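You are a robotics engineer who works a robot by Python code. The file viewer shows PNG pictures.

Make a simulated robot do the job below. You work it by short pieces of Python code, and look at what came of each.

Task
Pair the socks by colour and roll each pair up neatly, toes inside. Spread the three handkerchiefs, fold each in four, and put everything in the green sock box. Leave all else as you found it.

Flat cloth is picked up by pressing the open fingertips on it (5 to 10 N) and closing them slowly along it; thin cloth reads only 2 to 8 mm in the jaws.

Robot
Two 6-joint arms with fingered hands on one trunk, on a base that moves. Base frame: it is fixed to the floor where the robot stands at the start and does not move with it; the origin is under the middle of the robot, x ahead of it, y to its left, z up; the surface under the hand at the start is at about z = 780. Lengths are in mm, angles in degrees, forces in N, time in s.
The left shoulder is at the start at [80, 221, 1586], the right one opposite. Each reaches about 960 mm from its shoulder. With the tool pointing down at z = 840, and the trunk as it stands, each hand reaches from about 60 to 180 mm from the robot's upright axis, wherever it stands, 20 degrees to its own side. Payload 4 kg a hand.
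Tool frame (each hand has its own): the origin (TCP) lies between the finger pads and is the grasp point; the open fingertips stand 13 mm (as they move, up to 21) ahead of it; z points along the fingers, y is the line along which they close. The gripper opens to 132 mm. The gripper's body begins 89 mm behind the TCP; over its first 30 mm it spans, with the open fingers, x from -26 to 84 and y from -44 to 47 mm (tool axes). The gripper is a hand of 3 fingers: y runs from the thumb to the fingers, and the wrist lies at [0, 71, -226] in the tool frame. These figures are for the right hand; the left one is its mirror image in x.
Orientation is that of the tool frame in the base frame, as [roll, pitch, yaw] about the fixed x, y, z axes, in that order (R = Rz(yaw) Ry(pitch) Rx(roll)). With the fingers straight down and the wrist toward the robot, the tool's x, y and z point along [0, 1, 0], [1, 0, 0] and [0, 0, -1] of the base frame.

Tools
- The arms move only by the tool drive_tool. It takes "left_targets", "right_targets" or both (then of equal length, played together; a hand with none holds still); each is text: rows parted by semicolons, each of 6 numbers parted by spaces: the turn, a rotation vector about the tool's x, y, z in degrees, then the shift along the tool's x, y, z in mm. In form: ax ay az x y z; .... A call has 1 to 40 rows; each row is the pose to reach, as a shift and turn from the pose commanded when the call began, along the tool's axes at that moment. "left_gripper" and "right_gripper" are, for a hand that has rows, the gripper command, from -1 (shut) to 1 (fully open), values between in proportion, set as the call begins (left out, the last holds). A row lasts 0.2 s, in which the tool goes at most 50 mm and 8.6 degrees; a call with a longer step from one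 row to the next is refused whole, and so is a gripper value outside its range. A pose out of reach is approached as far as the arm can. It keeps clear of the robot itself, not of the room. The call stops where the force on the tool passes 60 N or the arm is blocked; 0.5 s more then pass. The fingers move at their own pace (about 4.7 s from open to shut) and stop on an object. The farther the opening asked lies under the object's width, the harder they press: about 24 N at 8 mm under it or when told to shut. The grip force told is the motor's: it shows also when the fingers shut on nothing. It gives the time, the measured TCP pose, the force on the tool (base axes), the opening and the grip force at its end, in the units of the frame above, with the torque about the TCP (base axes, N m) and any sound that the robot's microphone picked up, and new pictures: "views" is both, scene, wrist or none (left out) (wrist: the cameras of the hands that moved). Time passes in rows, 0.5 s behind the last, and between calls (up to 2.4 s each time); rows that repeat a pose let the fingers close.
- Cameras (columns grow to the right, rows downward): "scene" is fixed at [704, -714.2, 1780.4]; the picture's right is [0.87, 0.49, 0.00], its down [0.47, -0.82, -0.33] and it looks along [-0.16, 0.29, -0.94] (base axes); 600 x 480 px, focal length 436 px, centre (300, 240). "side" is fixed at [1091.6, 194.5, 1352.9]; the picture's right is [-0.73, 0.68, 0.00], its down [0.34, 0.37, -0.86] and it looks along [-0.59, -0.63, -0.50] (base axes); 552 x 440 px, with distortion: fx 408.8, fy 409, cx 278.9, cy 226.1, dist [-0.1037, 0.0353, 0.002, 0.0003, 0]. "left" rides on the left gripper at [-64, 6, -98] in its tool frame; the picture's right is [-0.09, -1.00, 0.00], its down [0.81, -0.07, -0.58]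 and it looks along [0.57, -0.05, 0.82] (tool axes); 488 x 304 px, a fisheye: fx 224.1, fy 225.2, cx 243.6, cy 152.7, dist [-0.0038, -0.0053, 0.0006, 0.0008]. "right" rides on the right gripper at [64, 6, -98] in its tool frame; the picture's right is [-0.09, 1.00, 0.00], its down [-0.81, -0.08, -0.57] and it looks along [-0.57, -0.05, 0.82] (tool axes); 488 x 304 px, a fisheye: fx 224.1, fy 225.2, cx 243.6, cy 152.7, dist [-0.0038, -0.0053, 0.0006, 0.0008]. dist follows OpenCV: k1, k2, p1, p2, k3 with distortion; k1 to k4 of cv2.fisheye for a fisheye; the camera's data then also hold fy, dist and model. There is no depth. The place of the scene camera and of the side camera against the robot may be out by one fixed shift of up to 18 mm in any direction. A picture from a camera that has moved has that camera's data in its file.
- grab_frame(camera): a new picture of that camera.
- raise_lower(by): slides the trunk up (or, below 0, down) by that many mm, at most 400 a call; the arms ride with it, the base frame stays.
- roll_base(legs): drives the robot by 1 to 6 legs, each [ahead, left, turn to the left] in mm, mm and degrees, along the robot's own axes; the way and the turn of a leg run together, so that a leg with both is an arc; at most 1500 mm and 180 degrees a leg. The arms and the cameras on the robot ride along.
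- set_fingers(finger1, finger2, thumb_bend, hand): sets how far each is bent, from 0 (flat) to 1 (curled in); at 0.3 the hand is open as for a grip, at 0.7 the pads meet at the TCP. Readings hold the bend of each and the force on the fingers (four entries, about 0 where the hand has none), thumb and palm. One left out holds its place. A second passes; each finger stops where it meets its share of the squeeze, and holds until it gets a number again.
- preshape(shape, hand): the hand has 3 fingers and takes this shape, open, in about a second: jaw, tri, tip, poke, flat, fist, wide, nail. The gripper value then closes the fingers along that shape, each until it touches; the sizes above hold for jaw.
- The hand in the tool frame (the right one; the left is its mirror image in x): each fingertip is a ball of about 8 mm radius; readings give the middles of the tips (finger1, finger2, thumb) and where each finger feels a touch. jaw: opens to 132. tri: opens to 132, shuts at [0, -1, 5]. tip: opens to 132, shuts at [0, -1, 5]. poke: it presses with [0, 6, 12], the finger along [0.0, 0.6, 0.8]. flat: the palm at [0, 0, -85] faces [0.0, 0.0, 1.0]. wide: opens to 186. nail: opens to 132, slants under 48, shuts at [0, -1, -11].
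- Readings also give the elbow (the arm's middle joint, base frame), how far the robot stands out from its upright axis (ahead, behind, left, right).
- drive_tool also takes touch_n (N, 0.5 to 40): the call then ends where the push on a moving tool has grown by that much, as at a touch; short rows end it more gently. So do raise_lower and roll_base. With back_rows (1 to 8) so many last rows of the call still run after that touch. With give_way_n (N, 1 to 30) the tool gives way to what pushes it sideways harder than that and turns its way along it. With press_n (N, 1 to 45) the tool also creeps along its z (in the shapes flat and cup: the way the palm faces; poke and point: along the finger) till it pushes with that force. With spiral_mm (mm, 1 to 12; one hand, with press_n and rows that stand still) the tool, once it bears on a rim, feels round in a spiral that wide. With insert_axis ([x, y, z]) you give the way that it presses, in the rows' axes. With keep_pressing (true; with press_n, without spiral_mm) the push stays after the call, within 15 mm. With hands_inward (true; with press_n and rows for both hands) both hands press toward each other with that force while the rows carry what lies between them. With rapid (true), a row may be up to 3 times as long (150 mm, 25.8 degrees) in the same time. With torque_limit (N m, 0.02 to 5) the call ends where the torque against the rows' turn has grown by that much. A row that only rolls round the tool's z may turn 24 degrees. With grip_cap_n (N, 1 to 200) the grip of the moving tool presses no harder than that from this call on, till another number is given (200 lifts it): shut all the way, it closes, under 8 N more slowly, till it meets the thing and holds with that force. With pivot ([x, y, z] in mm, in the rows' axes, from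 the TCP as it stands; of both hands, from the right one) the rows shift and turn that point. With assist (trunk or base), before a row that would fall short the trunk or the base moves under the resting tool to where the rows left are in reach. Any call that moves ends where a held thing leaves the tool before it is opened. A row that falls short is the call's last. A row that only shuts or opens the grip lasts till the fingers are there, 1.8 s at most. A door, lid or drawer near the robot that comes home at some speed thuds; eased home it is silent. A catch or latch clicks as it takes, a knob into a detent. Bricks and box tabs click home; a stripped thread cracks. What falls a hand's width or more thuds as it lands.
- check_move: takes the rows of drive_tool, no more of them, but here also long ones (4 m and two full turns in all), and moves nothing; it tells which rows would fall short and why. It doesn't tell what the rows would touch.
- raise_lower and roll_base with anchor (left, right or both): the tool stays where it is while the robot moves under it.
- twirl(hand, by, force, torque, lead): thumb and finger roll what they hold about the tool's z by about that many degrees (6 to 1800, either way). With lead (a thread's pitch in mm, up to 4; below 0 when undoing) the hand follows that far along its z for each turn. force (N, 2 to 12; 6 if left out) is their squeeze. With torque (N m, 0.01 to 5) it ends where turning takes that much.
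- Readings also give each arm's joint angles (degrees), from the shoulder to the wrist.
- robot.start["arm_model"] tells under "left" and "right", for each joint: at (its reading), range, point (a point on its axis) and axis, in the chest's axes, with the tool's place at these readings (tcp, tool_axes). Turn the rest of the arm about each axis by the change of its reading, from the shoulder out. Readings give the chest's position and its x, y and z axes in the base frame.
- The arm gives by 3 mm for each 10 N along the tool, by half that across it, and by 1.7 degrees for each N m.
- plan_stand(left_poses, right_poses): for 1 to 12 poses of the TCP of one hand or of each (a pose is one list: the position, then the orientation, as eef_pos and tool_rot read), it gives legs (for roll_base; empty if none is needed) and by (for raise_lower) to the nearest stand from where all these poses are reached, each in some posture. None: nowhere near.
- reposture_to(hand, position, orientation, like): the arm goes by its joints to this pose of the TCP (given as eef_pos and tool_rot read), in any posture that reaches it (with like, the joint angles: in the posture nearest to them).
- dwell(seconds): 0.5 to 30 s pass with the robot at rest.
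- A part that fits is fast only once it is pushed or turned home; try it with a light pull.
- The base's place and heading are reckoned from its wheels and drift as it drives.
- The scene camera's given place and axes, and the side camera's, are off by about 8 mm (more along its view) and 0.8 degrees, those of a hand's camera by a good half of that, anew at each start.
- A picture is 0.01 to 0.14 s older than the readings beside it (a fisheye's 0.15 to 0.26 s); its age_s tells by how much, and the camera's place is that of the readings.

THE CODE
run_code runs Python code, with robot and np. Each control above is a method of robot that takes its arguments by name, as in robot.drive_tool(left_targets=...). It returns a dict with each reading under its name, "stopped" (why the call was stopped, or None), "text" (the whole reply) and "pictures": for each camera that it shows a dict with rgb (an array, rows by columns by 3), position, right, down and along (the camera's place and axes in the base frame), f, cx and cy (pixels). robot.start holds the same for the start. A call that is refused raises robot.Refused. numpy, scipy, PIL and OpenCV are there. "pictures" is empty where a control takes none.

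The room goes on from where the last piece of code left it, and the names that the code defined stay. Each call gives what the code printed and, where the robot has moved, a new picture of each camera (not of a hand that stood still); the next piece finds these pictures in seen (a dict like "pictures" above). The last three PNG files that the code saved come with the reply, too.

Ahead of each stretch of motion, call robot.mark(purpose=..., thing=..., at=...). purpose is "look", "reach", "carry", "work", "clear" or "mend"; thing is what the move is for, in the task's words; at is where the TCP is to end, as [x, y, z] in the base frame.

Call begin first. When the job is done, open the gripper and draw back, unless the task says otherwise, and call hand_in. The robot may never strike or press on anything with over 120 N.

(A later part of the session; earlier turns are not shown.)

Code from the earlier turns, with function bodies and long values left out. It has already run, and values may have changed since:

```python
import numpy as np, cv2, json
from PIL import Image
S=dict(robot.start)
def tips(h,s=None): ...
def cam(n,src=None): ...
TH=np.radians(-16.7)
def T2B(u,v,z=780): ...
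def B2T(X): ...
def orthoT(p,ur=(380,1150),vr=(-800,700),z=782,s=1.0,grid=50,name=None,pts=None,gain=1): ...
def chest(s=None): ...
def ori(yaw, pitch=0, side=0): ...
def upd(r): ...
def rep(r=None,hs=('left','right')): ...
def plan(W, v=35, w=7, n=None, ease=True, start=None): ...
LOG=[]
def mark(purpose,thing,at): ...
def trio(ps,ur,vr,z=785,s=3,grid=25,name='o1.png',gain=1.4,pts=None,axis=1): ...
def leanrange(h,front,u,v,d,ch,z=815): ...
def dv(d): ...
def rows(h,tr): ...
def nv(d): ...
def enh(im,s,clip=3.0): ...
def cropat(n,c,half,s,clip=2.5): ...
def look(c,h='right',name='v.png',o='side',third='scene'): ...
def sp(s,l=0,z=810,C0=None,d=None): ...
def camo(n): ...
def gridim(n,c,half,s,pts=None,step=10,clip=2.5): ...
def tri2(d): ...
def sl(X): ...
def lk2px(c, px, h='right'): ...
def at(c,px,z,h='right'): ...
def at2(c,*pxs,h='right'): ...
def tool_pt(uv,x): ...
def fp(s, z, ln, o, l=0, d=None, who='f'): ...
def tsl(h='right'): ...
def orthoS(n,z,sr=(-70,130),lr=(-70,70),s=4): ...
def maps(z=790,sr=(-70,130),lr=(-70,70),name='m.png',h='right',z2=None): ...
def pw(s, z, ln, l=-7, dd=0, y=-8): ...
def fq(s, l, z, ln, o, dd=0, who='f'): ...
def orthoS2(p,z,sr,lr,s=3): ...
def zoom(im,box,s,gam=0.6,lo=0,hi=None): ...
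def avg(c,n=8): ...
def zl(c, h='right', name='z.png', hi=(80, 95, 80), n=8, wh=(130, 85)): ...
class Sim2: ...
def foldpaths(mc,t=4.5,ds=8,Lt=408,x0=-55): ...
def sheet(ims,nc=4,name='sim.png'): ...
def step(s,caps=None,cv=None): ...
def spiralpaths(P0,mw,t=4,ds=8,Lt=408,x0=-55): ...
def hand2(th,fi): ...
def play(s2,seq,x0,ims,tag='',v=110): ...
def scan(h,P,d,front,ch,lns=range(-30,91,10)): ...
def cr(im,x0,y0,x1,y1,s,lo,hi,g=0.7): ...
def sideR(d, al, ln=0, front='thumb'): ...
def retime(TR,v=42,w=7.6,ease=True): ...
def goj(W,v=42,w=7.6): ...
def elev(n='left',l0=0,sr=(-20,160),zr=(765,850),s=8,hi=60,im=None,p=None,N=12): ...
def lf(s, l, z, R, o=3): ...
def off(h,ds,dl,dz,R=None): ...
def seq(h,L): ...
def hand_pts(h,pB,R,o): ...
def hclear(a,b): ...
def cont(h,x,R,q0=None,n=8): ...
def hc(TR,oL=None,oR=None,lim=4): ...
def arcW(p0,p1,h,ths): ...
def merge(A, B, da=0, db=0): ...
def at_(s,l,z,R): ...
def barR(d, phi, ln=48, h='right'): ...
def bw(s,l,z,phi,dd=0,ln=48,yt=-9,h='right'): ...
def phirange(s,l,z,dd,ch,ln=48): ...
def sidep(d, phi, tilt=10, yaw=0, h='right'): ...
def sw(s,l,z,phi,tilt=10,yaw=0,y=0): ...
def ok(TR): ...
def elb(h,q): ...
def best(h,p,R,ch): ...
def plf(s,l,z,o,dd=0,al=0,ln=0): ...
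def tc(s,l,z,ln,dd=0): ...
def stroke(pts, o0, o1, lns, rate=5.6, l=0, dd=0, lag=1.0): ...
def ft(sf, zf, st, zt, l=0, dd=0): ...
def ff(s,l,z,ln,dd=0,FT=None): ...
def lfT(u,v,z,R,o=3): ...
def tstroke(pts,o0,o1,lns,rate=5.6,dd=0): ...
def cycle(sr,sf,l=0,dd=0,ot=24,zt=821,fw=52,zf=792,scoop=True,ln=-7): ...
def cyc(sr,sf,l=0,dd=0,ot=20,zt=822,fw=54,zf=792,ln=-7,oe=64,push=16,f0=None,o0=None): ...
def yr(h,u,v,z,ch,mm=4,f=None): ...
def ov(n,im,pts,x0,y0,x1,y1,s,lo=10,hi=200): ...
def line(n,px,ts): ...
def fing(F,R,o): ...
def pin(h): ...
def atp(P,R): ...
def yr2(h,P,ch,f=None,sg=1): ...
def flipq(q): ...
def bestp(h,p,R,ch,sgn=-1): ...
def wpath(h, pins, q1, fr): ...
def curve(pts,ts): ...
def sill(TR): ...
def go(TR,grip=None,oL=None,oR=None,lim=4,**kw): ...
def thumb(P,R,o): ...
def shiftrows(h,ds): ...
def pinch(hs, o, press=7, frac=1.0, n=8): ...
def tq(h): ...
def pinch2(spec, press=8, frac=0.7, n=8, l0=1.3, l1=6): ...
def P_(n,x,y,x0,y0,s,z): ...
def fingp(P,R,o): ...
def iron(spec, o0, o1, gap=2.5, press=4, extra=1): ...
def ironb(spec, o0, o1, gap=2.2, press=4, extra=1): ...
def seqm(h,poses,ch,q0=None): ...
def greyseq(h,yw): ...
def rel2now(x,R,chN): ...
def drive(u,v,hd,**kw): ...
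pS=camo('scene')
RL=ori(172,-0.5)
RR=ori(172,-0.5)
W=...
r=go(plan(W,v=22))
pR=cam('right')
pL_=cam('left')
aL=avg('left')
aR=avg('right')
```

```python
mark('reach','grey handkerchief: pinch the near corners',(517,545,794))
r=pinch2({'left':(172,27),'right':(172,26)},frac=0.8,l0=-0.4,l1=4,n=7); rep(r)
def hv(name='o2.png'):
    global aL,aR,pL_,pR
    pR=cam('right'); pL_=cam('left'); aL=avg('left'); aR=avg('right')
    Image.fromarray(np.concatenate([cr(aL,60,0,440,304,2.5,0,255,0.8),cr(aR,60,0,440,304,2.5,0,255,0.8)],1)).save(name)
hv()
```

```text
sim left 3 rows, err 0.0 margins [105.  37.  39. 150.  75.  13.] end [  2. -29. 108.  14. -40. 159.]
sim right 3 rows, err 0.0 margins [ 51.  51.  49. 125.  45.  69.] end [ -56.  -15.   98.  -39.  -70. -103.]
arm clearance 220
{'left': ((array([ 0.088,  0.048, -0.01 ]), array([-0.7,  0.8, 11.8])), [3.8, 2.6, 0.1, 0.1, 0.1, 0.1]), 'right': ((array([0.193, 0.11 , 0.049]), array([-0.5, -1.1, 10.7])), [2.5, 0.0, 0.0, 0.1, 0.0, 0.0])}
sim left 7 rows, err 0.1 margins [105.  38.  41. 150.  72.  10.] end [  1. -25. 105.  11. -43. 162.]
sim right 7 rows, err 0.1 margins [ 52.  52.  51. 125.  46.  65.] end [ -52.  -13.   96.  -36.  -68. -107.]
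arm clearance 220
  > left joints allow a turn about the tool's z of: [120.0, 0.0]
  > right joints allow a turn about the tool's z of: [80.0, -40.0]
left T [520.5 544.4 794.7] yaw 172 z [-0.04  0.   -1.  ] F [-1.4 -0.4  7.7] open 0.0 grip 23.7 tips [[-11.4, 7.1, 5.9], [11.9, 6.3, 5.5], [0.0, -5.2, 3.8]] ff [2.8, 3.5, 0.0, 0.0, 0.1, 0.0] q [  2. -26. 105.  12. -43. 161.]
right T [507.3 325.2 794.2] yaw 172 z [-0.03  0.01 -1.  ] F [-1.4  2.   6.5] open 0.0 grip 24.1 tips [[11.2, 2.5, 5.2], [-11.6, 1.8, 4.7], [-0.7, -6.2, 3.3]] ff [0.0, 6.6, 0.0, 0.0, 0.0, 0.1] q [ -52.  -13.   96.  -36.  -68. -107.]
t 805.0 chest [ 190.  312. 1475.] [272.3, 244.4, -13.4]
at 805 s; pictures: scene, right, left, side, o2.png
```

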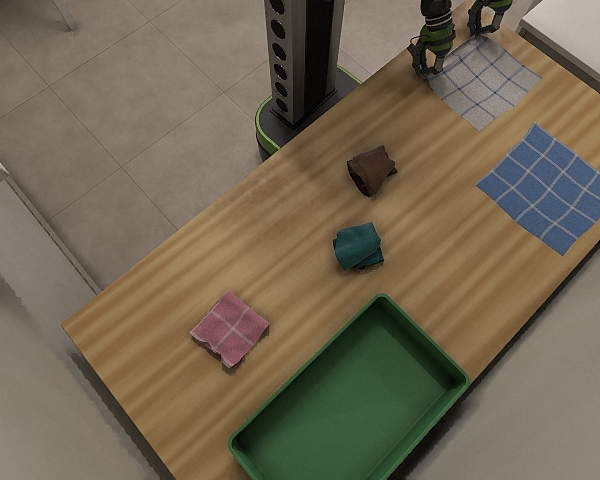

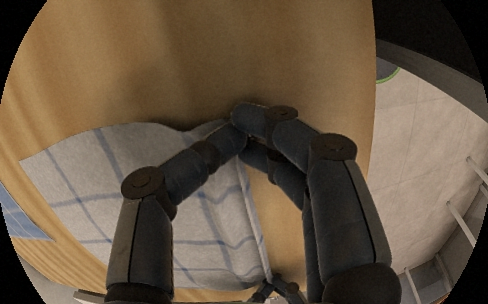

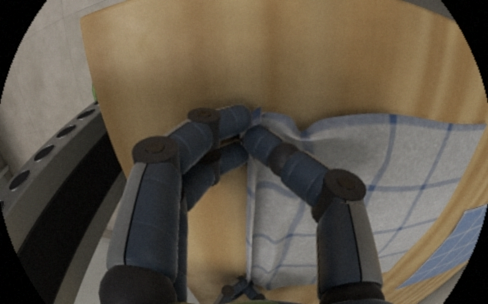

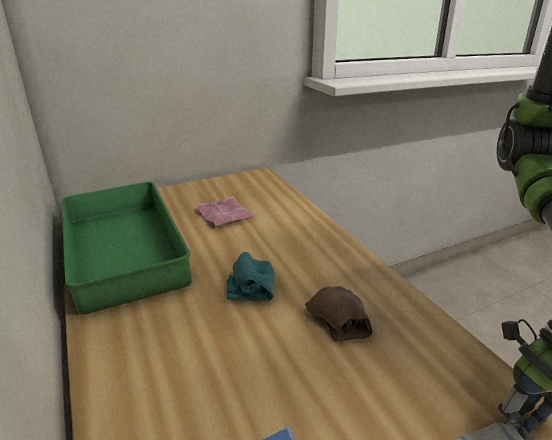

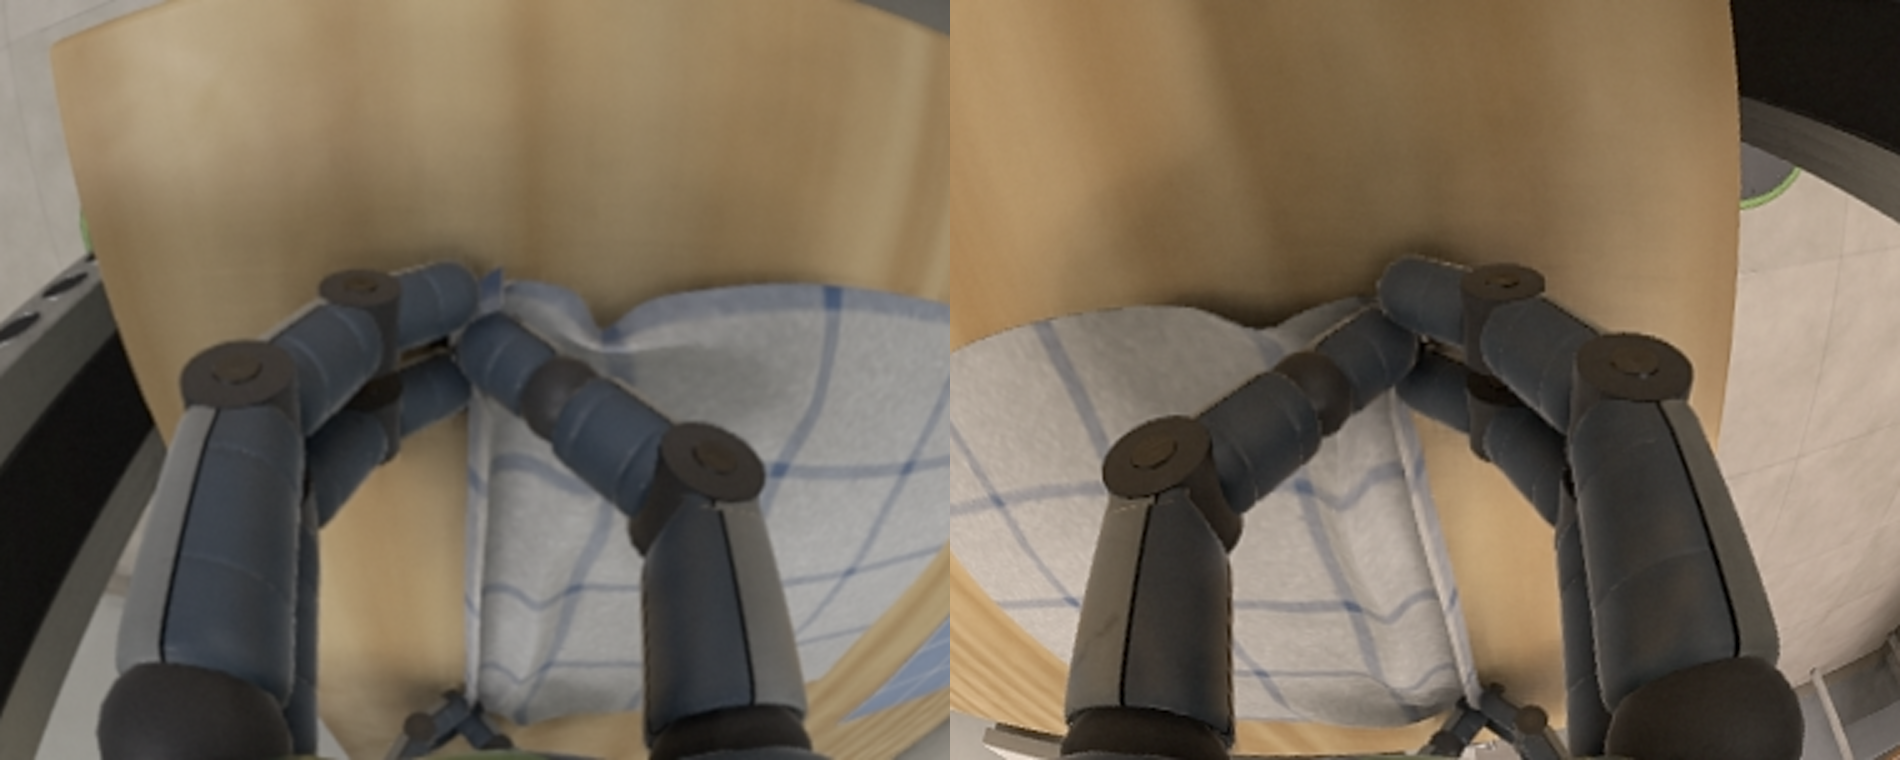

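```python
mark('work','grey handkerchief: fold it in half',(528,543,850))
W={'left':[atp((521,544,815),ori(171,4)),atp((526,543,845),ori(170,6))],'right':[atp((508,325.5,815),ori(172,4)),atp((513,325,845),ori(172,6))]}
r=go(plan(W,v=14)); rep(r); hv()
```

```text
hand gap [120, 119, 119, 118, 118, 118] lowest 785
sim left 6 rows, err 0.2 margins [106.  41.  33. 153.  57.   8.] end [ -0. -24. 114.   9. -58. 164.]
sim right 6 rows, err 0.3 margins [ 56.  53.  41. 129.  39.  54.] end [ -48.  -13.  106.  -30.  -76. -118.]
arm clearance 218
  > left joints allow a turn about the tool's z of: [90.0, 0.0]
  > right joints allow a turn about the tool's z of: [60.0, -40.0]
left T [526.4 543.1 845.8] yaw 170 z [-0.1   0.02 -0.99] F [-0.5 -0.7 -0.3] open 0.0 grip 23.3 tips [[-11.4, 7.1, 5.9], [11.9, 6.3, 5.5], [0.0, -5.2, 3.8]] ff [0.0, 0.0, 0.0, 0.1, 0.1, 0.1] q [ -0. -24. 114.   8. -57. 164.]
right T [514.3 324.5 845.9] yaw 172 z [-0.11  0.02 -0.99] F [-0.1  1.8 -0.8] open 0.0 grip 23.6 tips [[11.2, 2.5, 5.2], [-11.6, 1.8, 4.7], [-0.7, -6.2, 3.3]] ff [0.0, 0.0, 0.0, 0.0, 0.0, 0.0] q [ -48.  -13.  105.  -30.  -76. -117.]
t 806.6 chest [ 192.  312. 1475.] [272.3, 244.3, -13.4]
at 807 s; pictures: scene, right, left, side, o2.png
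```

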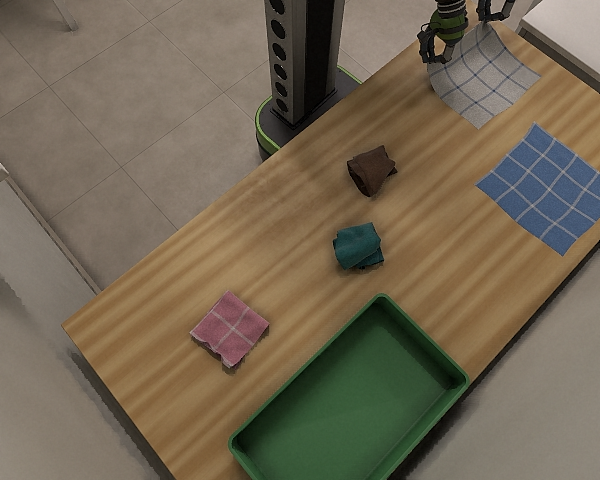

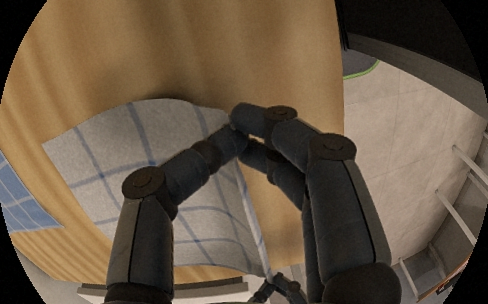

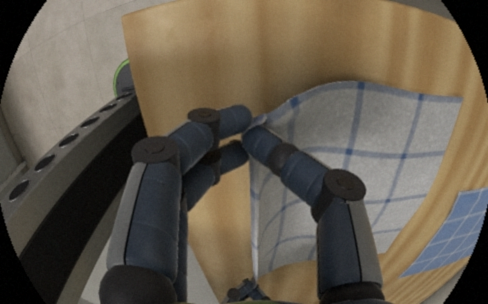

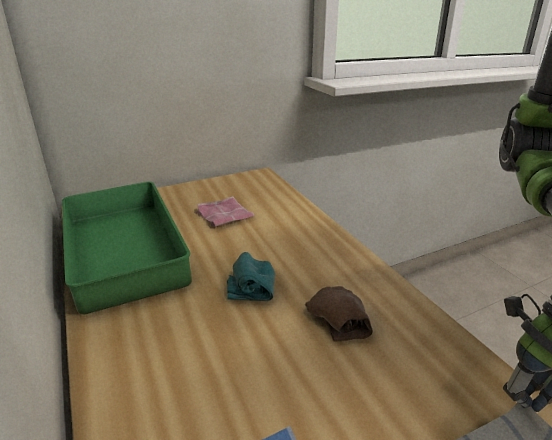

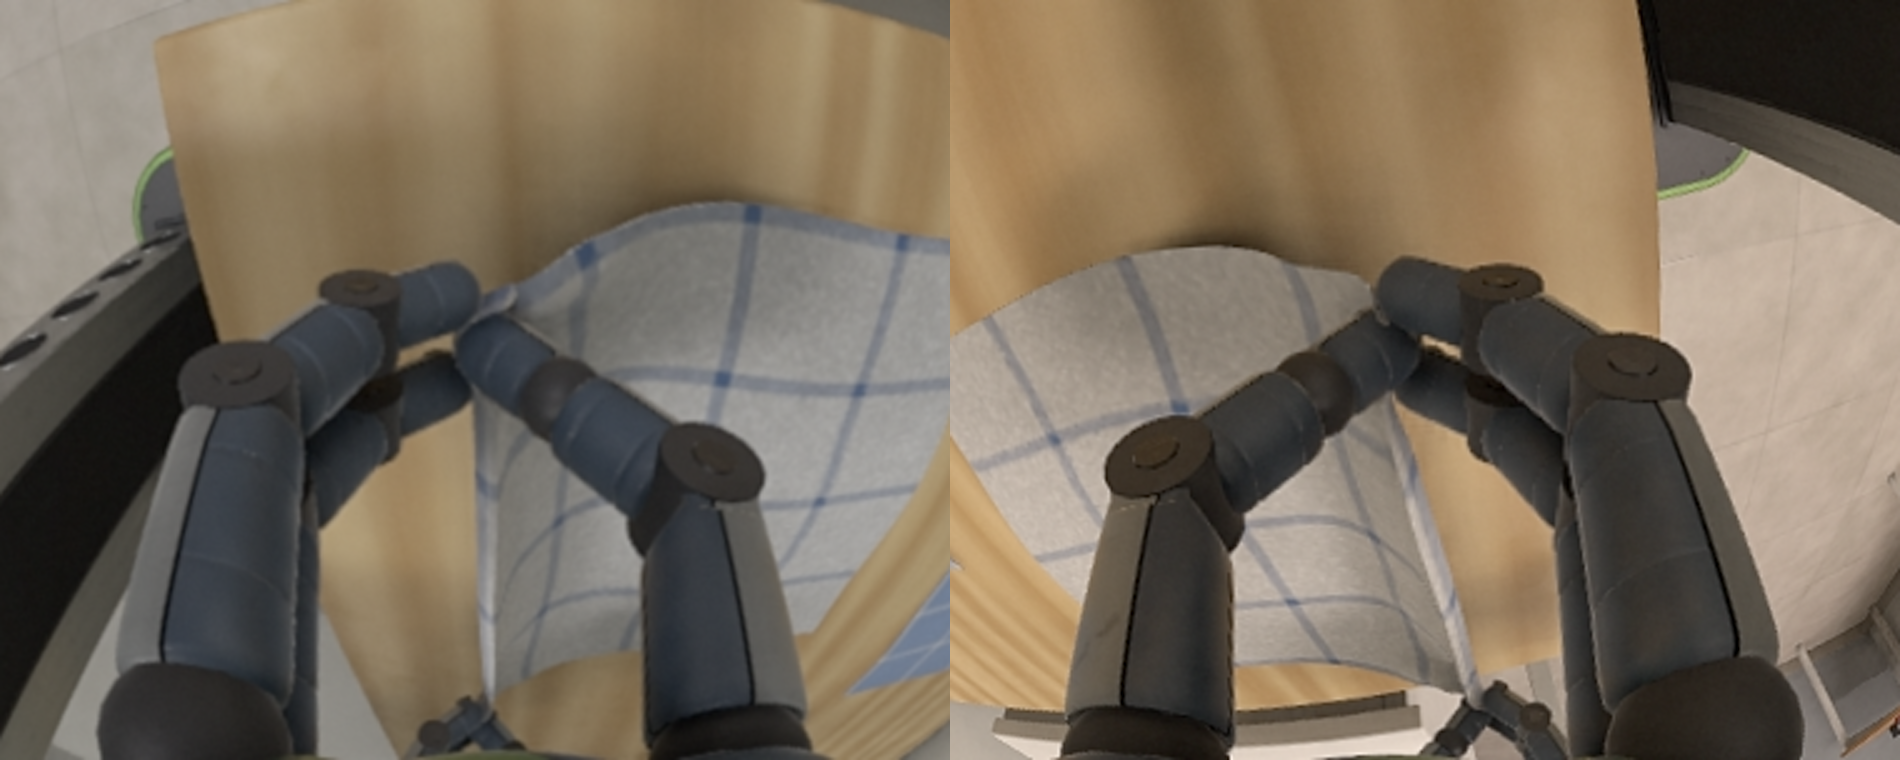

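```python
pS=camo('scene')
trio([dict(pS,rgb=avg('scene')),dict(pL_,rgb=aL),dict(pR,rgb=aR)],(480,790),(260,600),z=777,s=1.9,grid=25,name='o1.png',gain=1.1)
ch=chest()
for h,yw,v in(('left',167,528),('left',164,528),('right',176,313)):
    print(h,yw,seqm(h,[atp((600,v,900),ori(yw,15)),atp((680,v,870),ori(yw,25)),atp((740,v,800),ori(yw,30)),atp((740,v,800),ori(yw,20)),((790,v,805),ori(yw,-3))],ch))
```

```text
left 167 ([3, 3, 3, 5, 14], [array([ -5.,  -7., 110.,   5., -79., 169.]), array([ -6.,  12.,  84.,   3., -80., 169.]), array([ -6.,  30.,  43.,   2., -63., 169.]), array([ -5.,  20.,  60.,   4., -61., 167.]), array([ -2.,  13.,  68.,  15., -40., 158.])])
left 164 ([6, 6, 6, 8, 19], [array([ -5.,  -7., 110.,   6., -79., 166.]), array([ -6.,  12.,  84.,   3., -81., 166.]), array([ -6.,  30.,  43.,   2., -64., 166.]), array([ -5.,  20.,  60.,   5., -61., 164.]), array([ -2.,  13.,  67.,  18., -41., 153.])])
right 176 ([23, 23, 21, 24, 39], [array([ -32.,   -0.,  103.,  -15.,  -83., -142.]), array([ -23.,   16.,   78.,   -8.,  -81., -149.]), array([ -19.,   35.,   34.,   -5.,  -60., -151.]), array([ -21.,   25.,   53.,  -11.,  -60., -148.]), array([ -24.,   18.,   61.,  -30.,  -45., -133.])])
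at 807 s; pictures: o1.png
```

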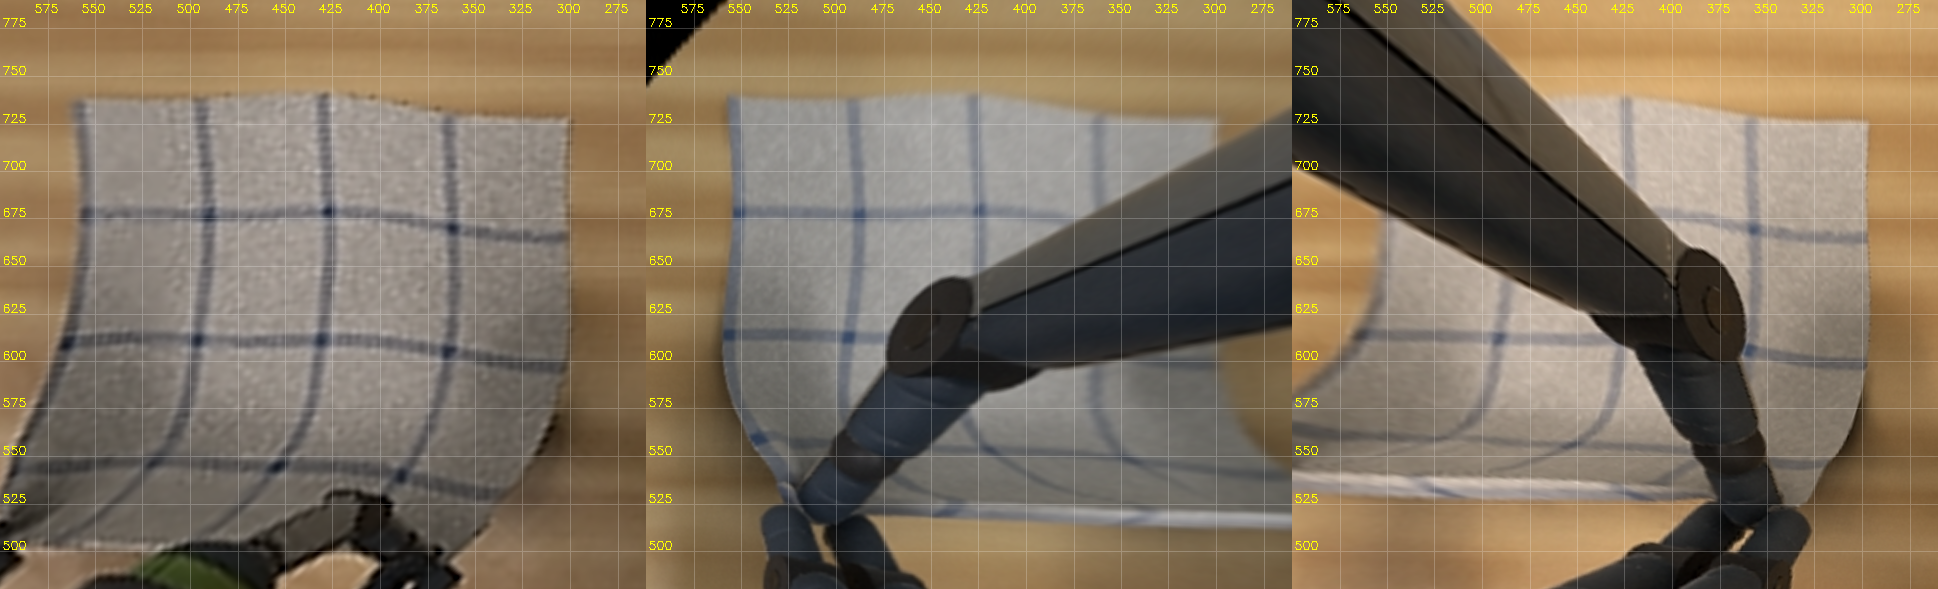

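```python
mark('work','grey handkerchief: fold it in half',(722,537,812))
arc=[(-60,92,10),(-10,110,15),(45,100,21),(85,66,26),(106,28,30)]
W={'left':[],'right':[]}
for i,(du,dz,ln) in enumerate(arc):
    f=(i+1)/len(arc)
    W['left'].append(atp((613+du,543-6.5*min(1,f*1.3),781+dz),ori(167-2*min(1,f*2),ln)))
    W['right'].append(atp((601+du,325.5-6.5*min(1,f*1.3),781+dz),ori(173,ln)))
r=go(plan(W,v=24)); rep(r); hv()
pS=camo('scene')
trio([dict(pS,rgb=avg('scene')),dict(pL_,rgb=aL),dict(pR,rgb=aR)],(560,790),(260,600),z=779,s=1.9,grid=25,name='o1.png',gain=1.1)
```

```text
hand gap [117, 117, 116, 115, 114, 113, 112, 111, 110, 109, 108, 107, 107] lowest 795
sim left 13 rows, err 0.3 margins [102.  43.  32. 156.  34.   6.] end [ -5.  24.  55.   2. -69. 166.]
sim right 13 rows, err 0.0 margins [ 60.  54.  40. 136.  31.  25.] end [ -21.   26.   51.   -5.  -69. -147.]
arm clearance 209
  > left joints allow a turn about the tool's z of: [60.0, 0.0]
  > right joints allow a turn about the tool's z of: [40.0, -20.0]
left T [720.9 535.8 813.5] yaw 165 z [-0.49  0.13 -0.87] F [-0.2 -0.4 -0.2] open 0.0 grip 24.4 tips [[-11.4, 7.1, 5.9], [11.9, 6.3, 5.5], [0.0, -5.2, 3.8]] ff [0.0, 0.0, 0.0, 0.0, 0.1, 0.0] q [ -5.  23.  57.   3. -70. 166.]
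right T [709.2 318.5 813. ] yaw 173 z [-0.49  0.06 -0.87] F [ 0.   0.5 -1.2] open 0.0 grip 23.8 tips [[11.7, 2.5, 4.5], [-11.6, 1.8, 4.7], [-0.7, -6.2, 3.3]] ff [0.0, 0.0, 0.1, 0.1, 0.0, 0.0] q [ -21.   25.   53.   -6.  -70. -147.]
t 810.5 chest [ 195.  312. 1475.] [272.3, 244.3, -13.4]
at 811 s; pictures: scene, right, left, side, o2.png, o1.png
```

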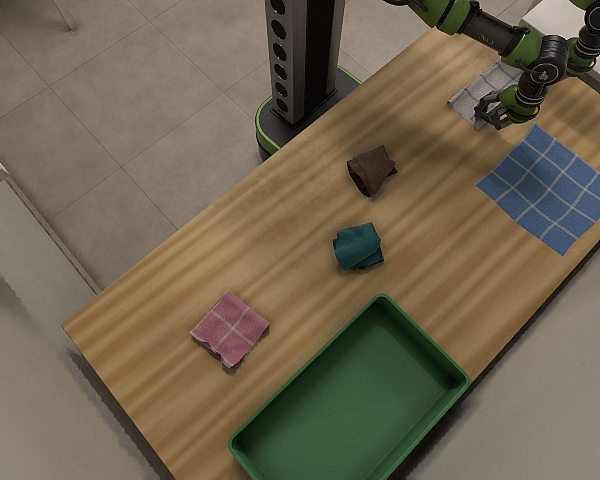

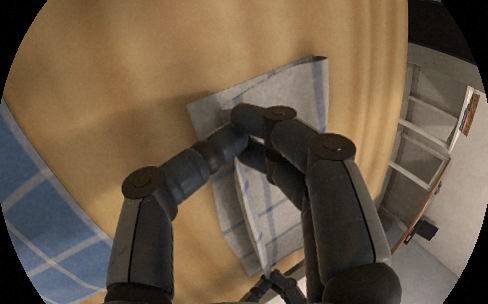

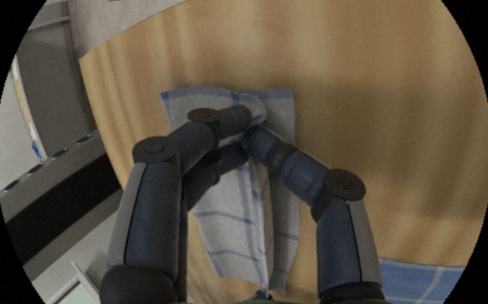

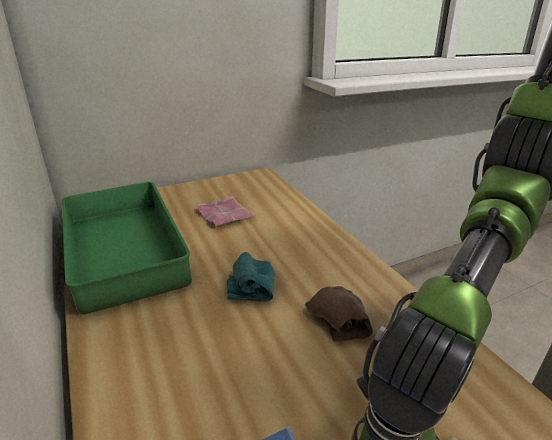

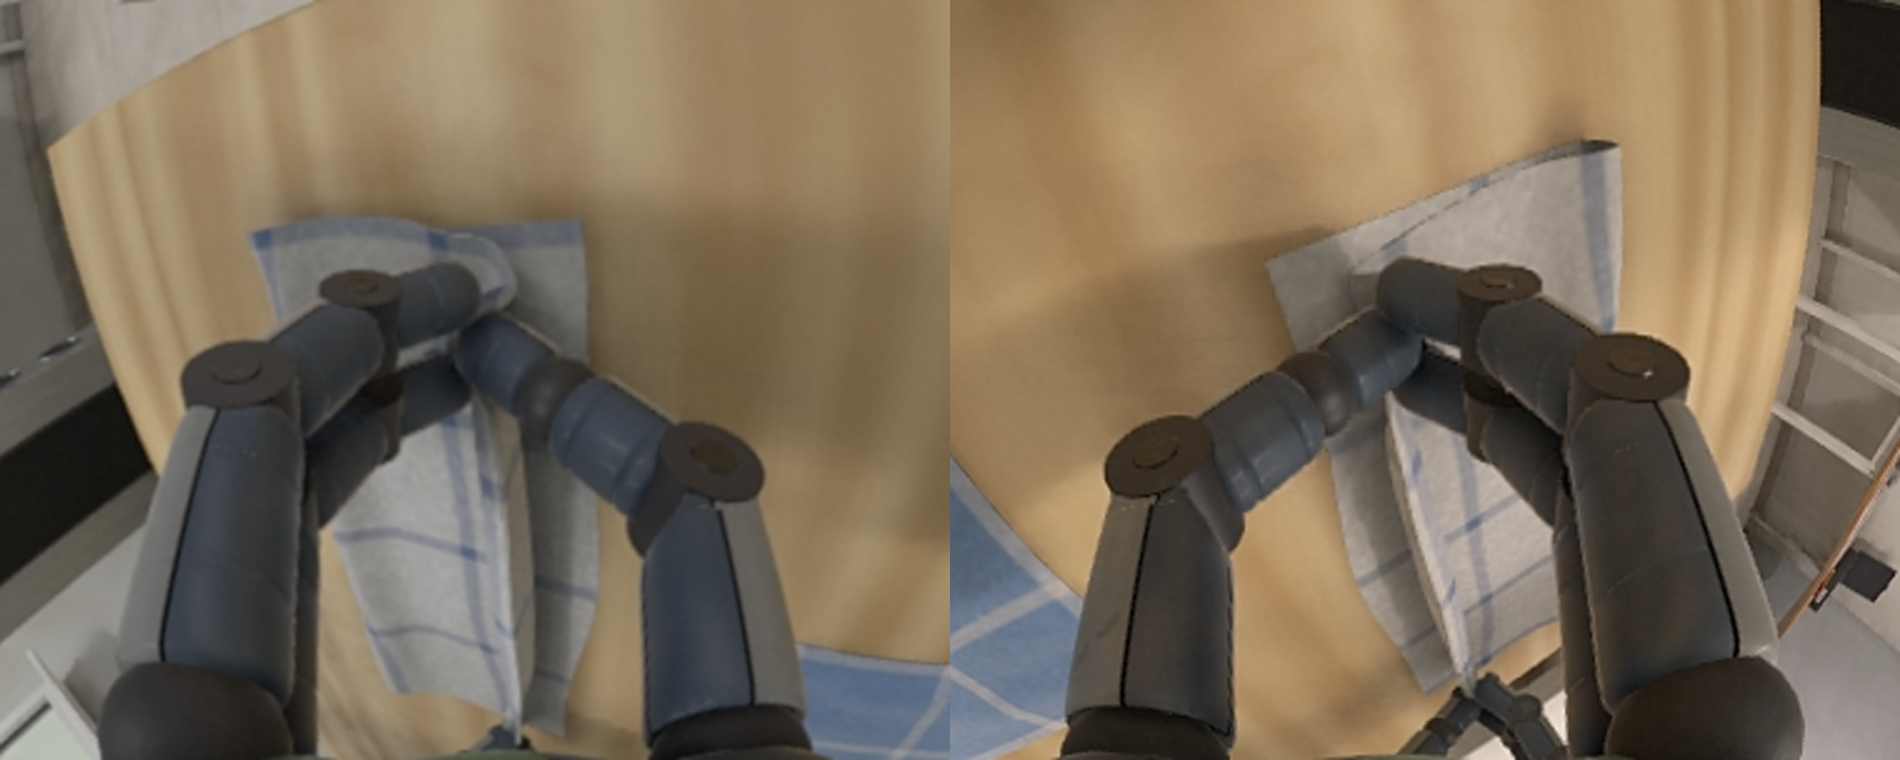

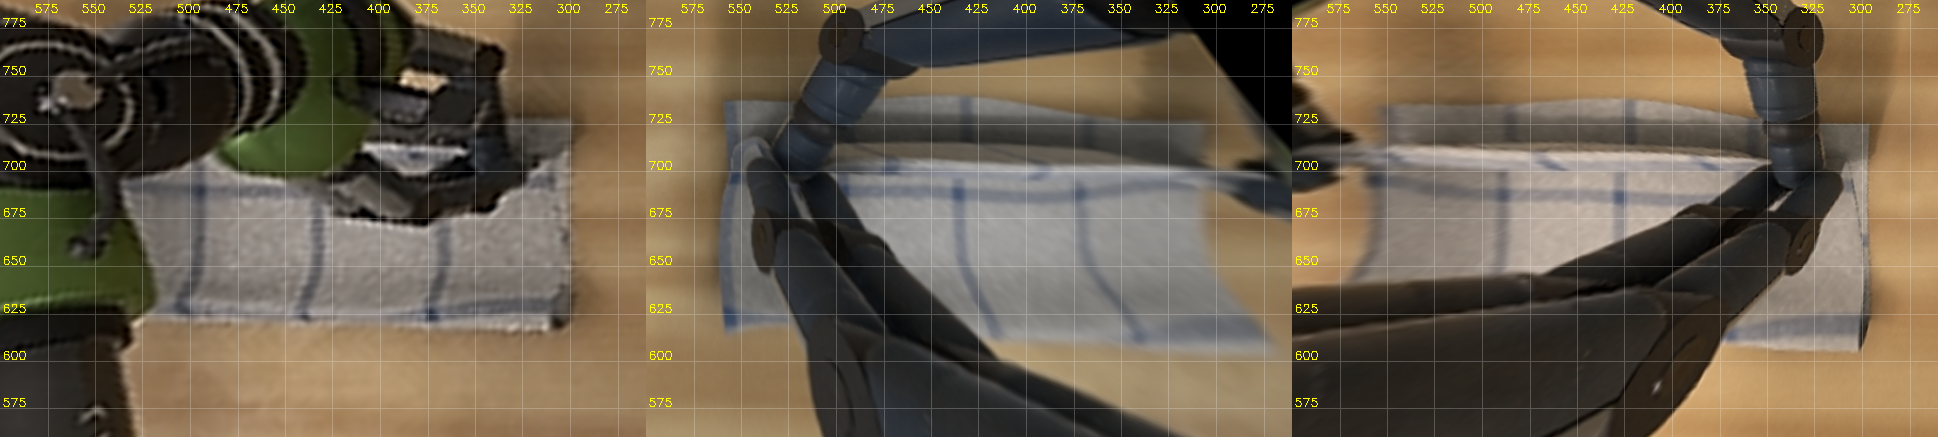

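```python
mark('mend','grey handkerchief: let the fold roll back to the middle',(600,540,880))
arc=[(88,52,26),(45,88,18),(-5,98,10),(-25,92,8)]
W={'left':[],'right':[]}
for i,(du,dz,ln) in enumerate(arc):
    W['left'].append(atp((613+du,536.5+i*0.7,781+dz),ori(166,ln)))
    W['right'].append(atp((601+du,319+i*0.7,781+dz),ori(173,ln)))
r=go(plan(W,v=24)); rep(r); hv()
pS=camo('scene')
trio([dict(pS,rgb=avg('scene')),dict(pL_,rgb=aL),dict(pR,rgb=aR)],(520,790),(260,600),z=779,s=1.9,grid=25,name='o1.png',gain=1.1)
```

```text
hand gap [107, 109, 111, 112, 113, 114, 116, 117, 117] lowest 803
sim left 9 rows, err 0.3 margins [102.  52.  35. 155.  39.   5.] end [ -2. -14. 112.   9. -67. 163.]
sim right 9 rows, err 0.3 margins [ 69.  60.  42. 140.  36.  25.] end [ -38.   -6.  105.  -24.  -77. -130.]
arm clearance 209
  > left joints allow a turn about the tool's z of: [80.0, 0.0]
  > right joints allow a turn about the tool's z of: [60.0, -30.0]
left T [588.2 538.4 877.9] yaw 166 z [-0.13  0.04 -0.99] F [ 0.2 -0.1 -0.6] open 0.0 grip 23.9 tips [[-11.4, 7.1, 5.9], [11.9, 6.3, 5.5], [0.0, -5.2, 3.8]] ff [0.1, 0.1, 0.0, 0.1, 0.0, 0.1] q [ -2. -14. 112.   9. -67. 163.]
right T [576.8 320.6 878.4] yaw 173 z [-0.15  0.02 -0.99] F [ 0.7  2.  -0.9] open 0.0 grip 23.9 tips [[11.7, 2.5, 4.5], [-11.6, 1.8, 4.7], [0.1, -4.6, 3.1]] ff [0.0, 0.1, 0.1, 0.0, 0.0, 0.0] q [ -38.   -6.  105.  -24.  -78. -130.]
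t 812.8 chest [ 192.  312. 1475.] [272.3, 244.3, -13.4]
at 813 s; pictures: scene, right, left, side, o2.png, o1.png
```

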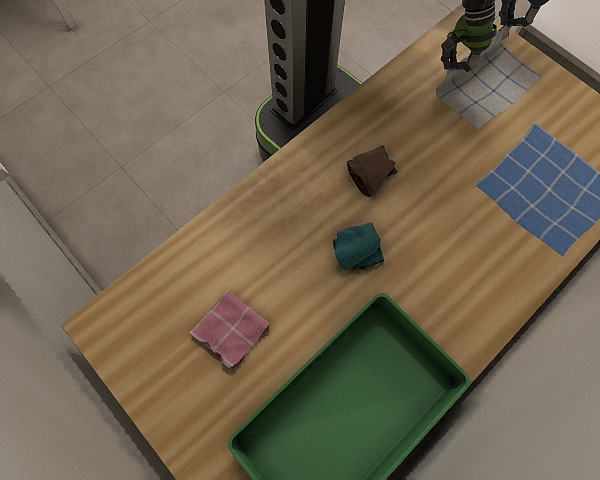

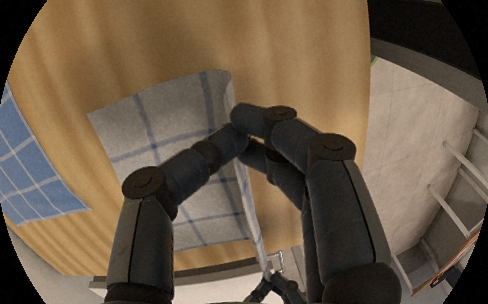

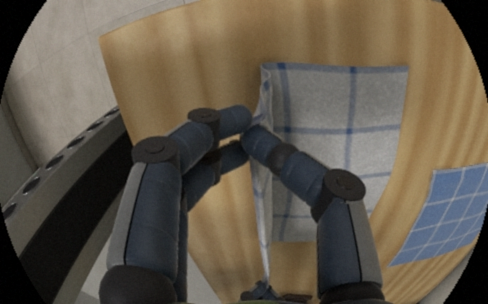

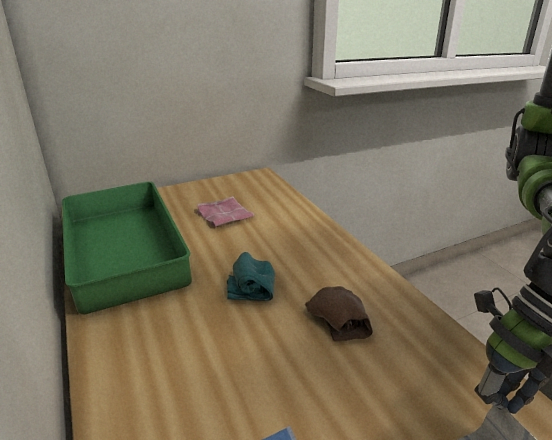

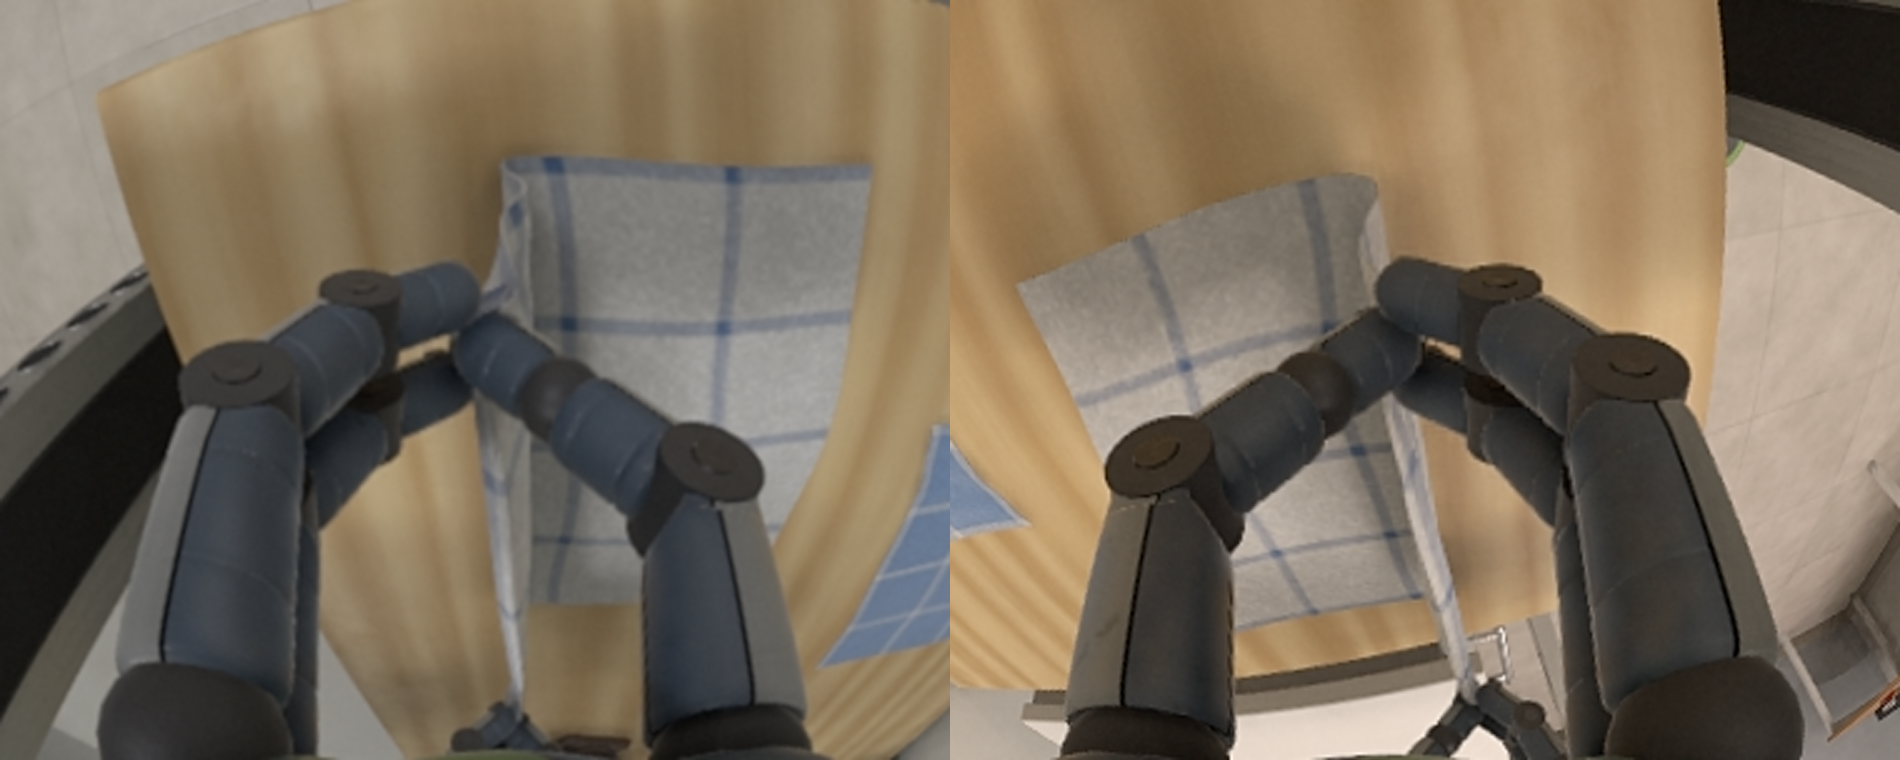

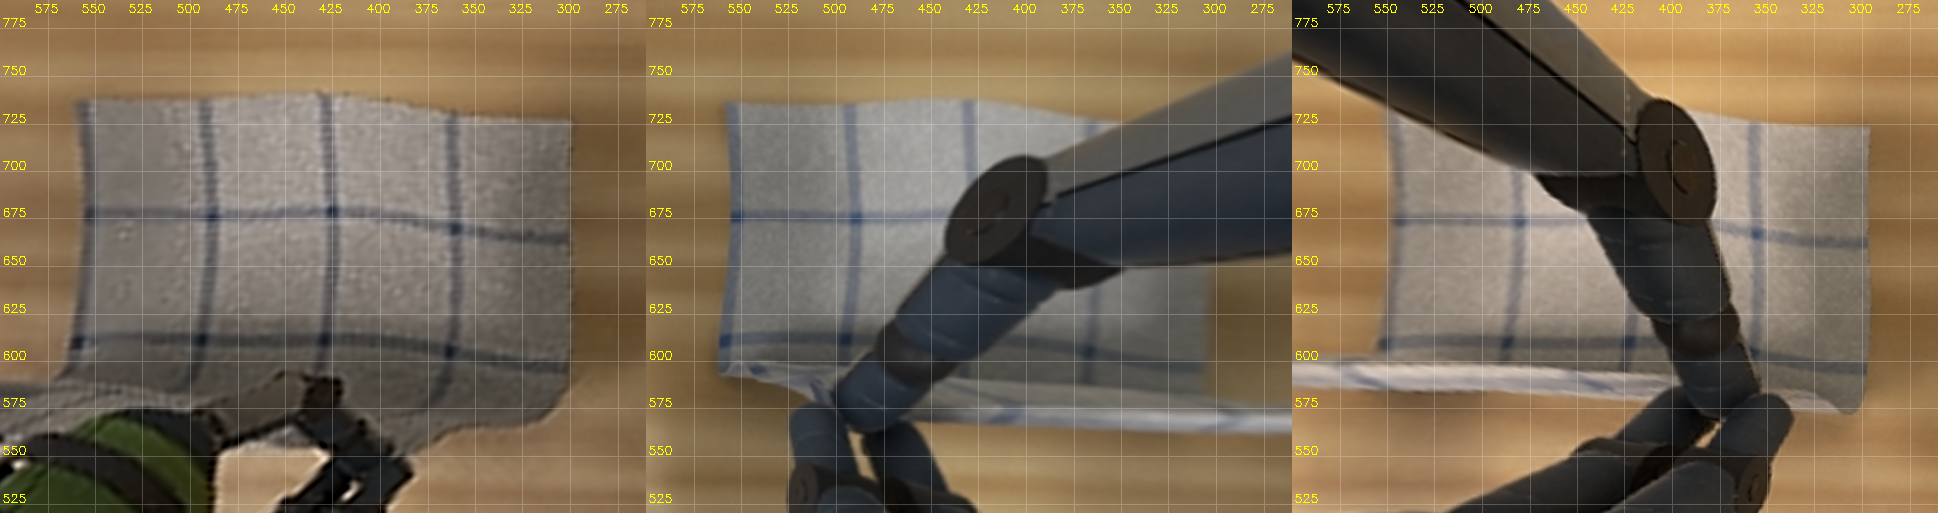

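```python
mark('work','grey handkerchief: fold it in half',(711,537,807))
arc=[(5,98,12),(35,88,17),(64,61,22),(88,35,27),(98,22,30)]
W={'left':[],'right':[]}
for i,(du,dz,ln) in enumerate(arc):
    W['left'].append(atp((611+du,538-i*0.3,781+dz),ori(166,ln)))
    W['right'].append(atp((598+du,320.5-i*0.3,781+dz),ori(173,ln)))
r=go(plan(W,v=20)); rep(r); hv()
pS=camo('scene')
trio([dict(pS,rgb=avg('scene')),dict(pL_,rgb=aL),dict(pR,rgb=aR)],(560,790),(260,600),z=783,s=1.9,grid=25,name='o1.png',gain=1.1)
```

```text
hand gap [116, 116, 115, 113, 113, 112, 111, 110, 109, 108] lowest 789
sim left 10 rows, err 0.0 margins [102.  55.  37. 156.  40.   5.] end [ -5.  22.  56.   2. -69. 167.]
sim right 10 rows, err 0.0 margins [ 70.  61.  43. 142.  35.  25.] end [ -21.   24.   53.   -6.  -69. -147.]
arm clearance 210
  > left joints allow a turn about the tool's z of: [60.0, 0.0]
  > right joints allow a turn about the tool's z of: [50.0, -20.0]
left T [711.3 536.  806.3] yaw 166 z [-0.49  0.12 -0.87] F [-0.3  0.3  0. ] open 0.0 grip 23.7 tips [[-11.4, 7.1, 5.9], [11.9, 6.3, 5.5], [0.0, -5.2, 3.8]] ff [0.1, 0.1, 0.0, 0.1, 0.0, 0.1] q [ -5.  21.  58.   2. -69. 167.]
right T [698.4 319.3 806.3] yaw 173 z [-0.5   0.06 -0.87] F [-0.3  0.3  0.4] open 0.0 grip 23.7 tips [[11.7, 2.5, 4.5], [-11.6, 1.8, 4.7], [-0.1, -5.2, 2.5]] ff [0.0, 0.0, 0.0, 0.0, 0.0, 0.0] q [ -22.   24.   55.   -6.  -70. -146.]
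t 815.9 chest [ 195.  313. 1475.] [272.3, 244.3, -13.4]
at 816 s; pictures: scene, right, left, side, o2.png, o1.png
```

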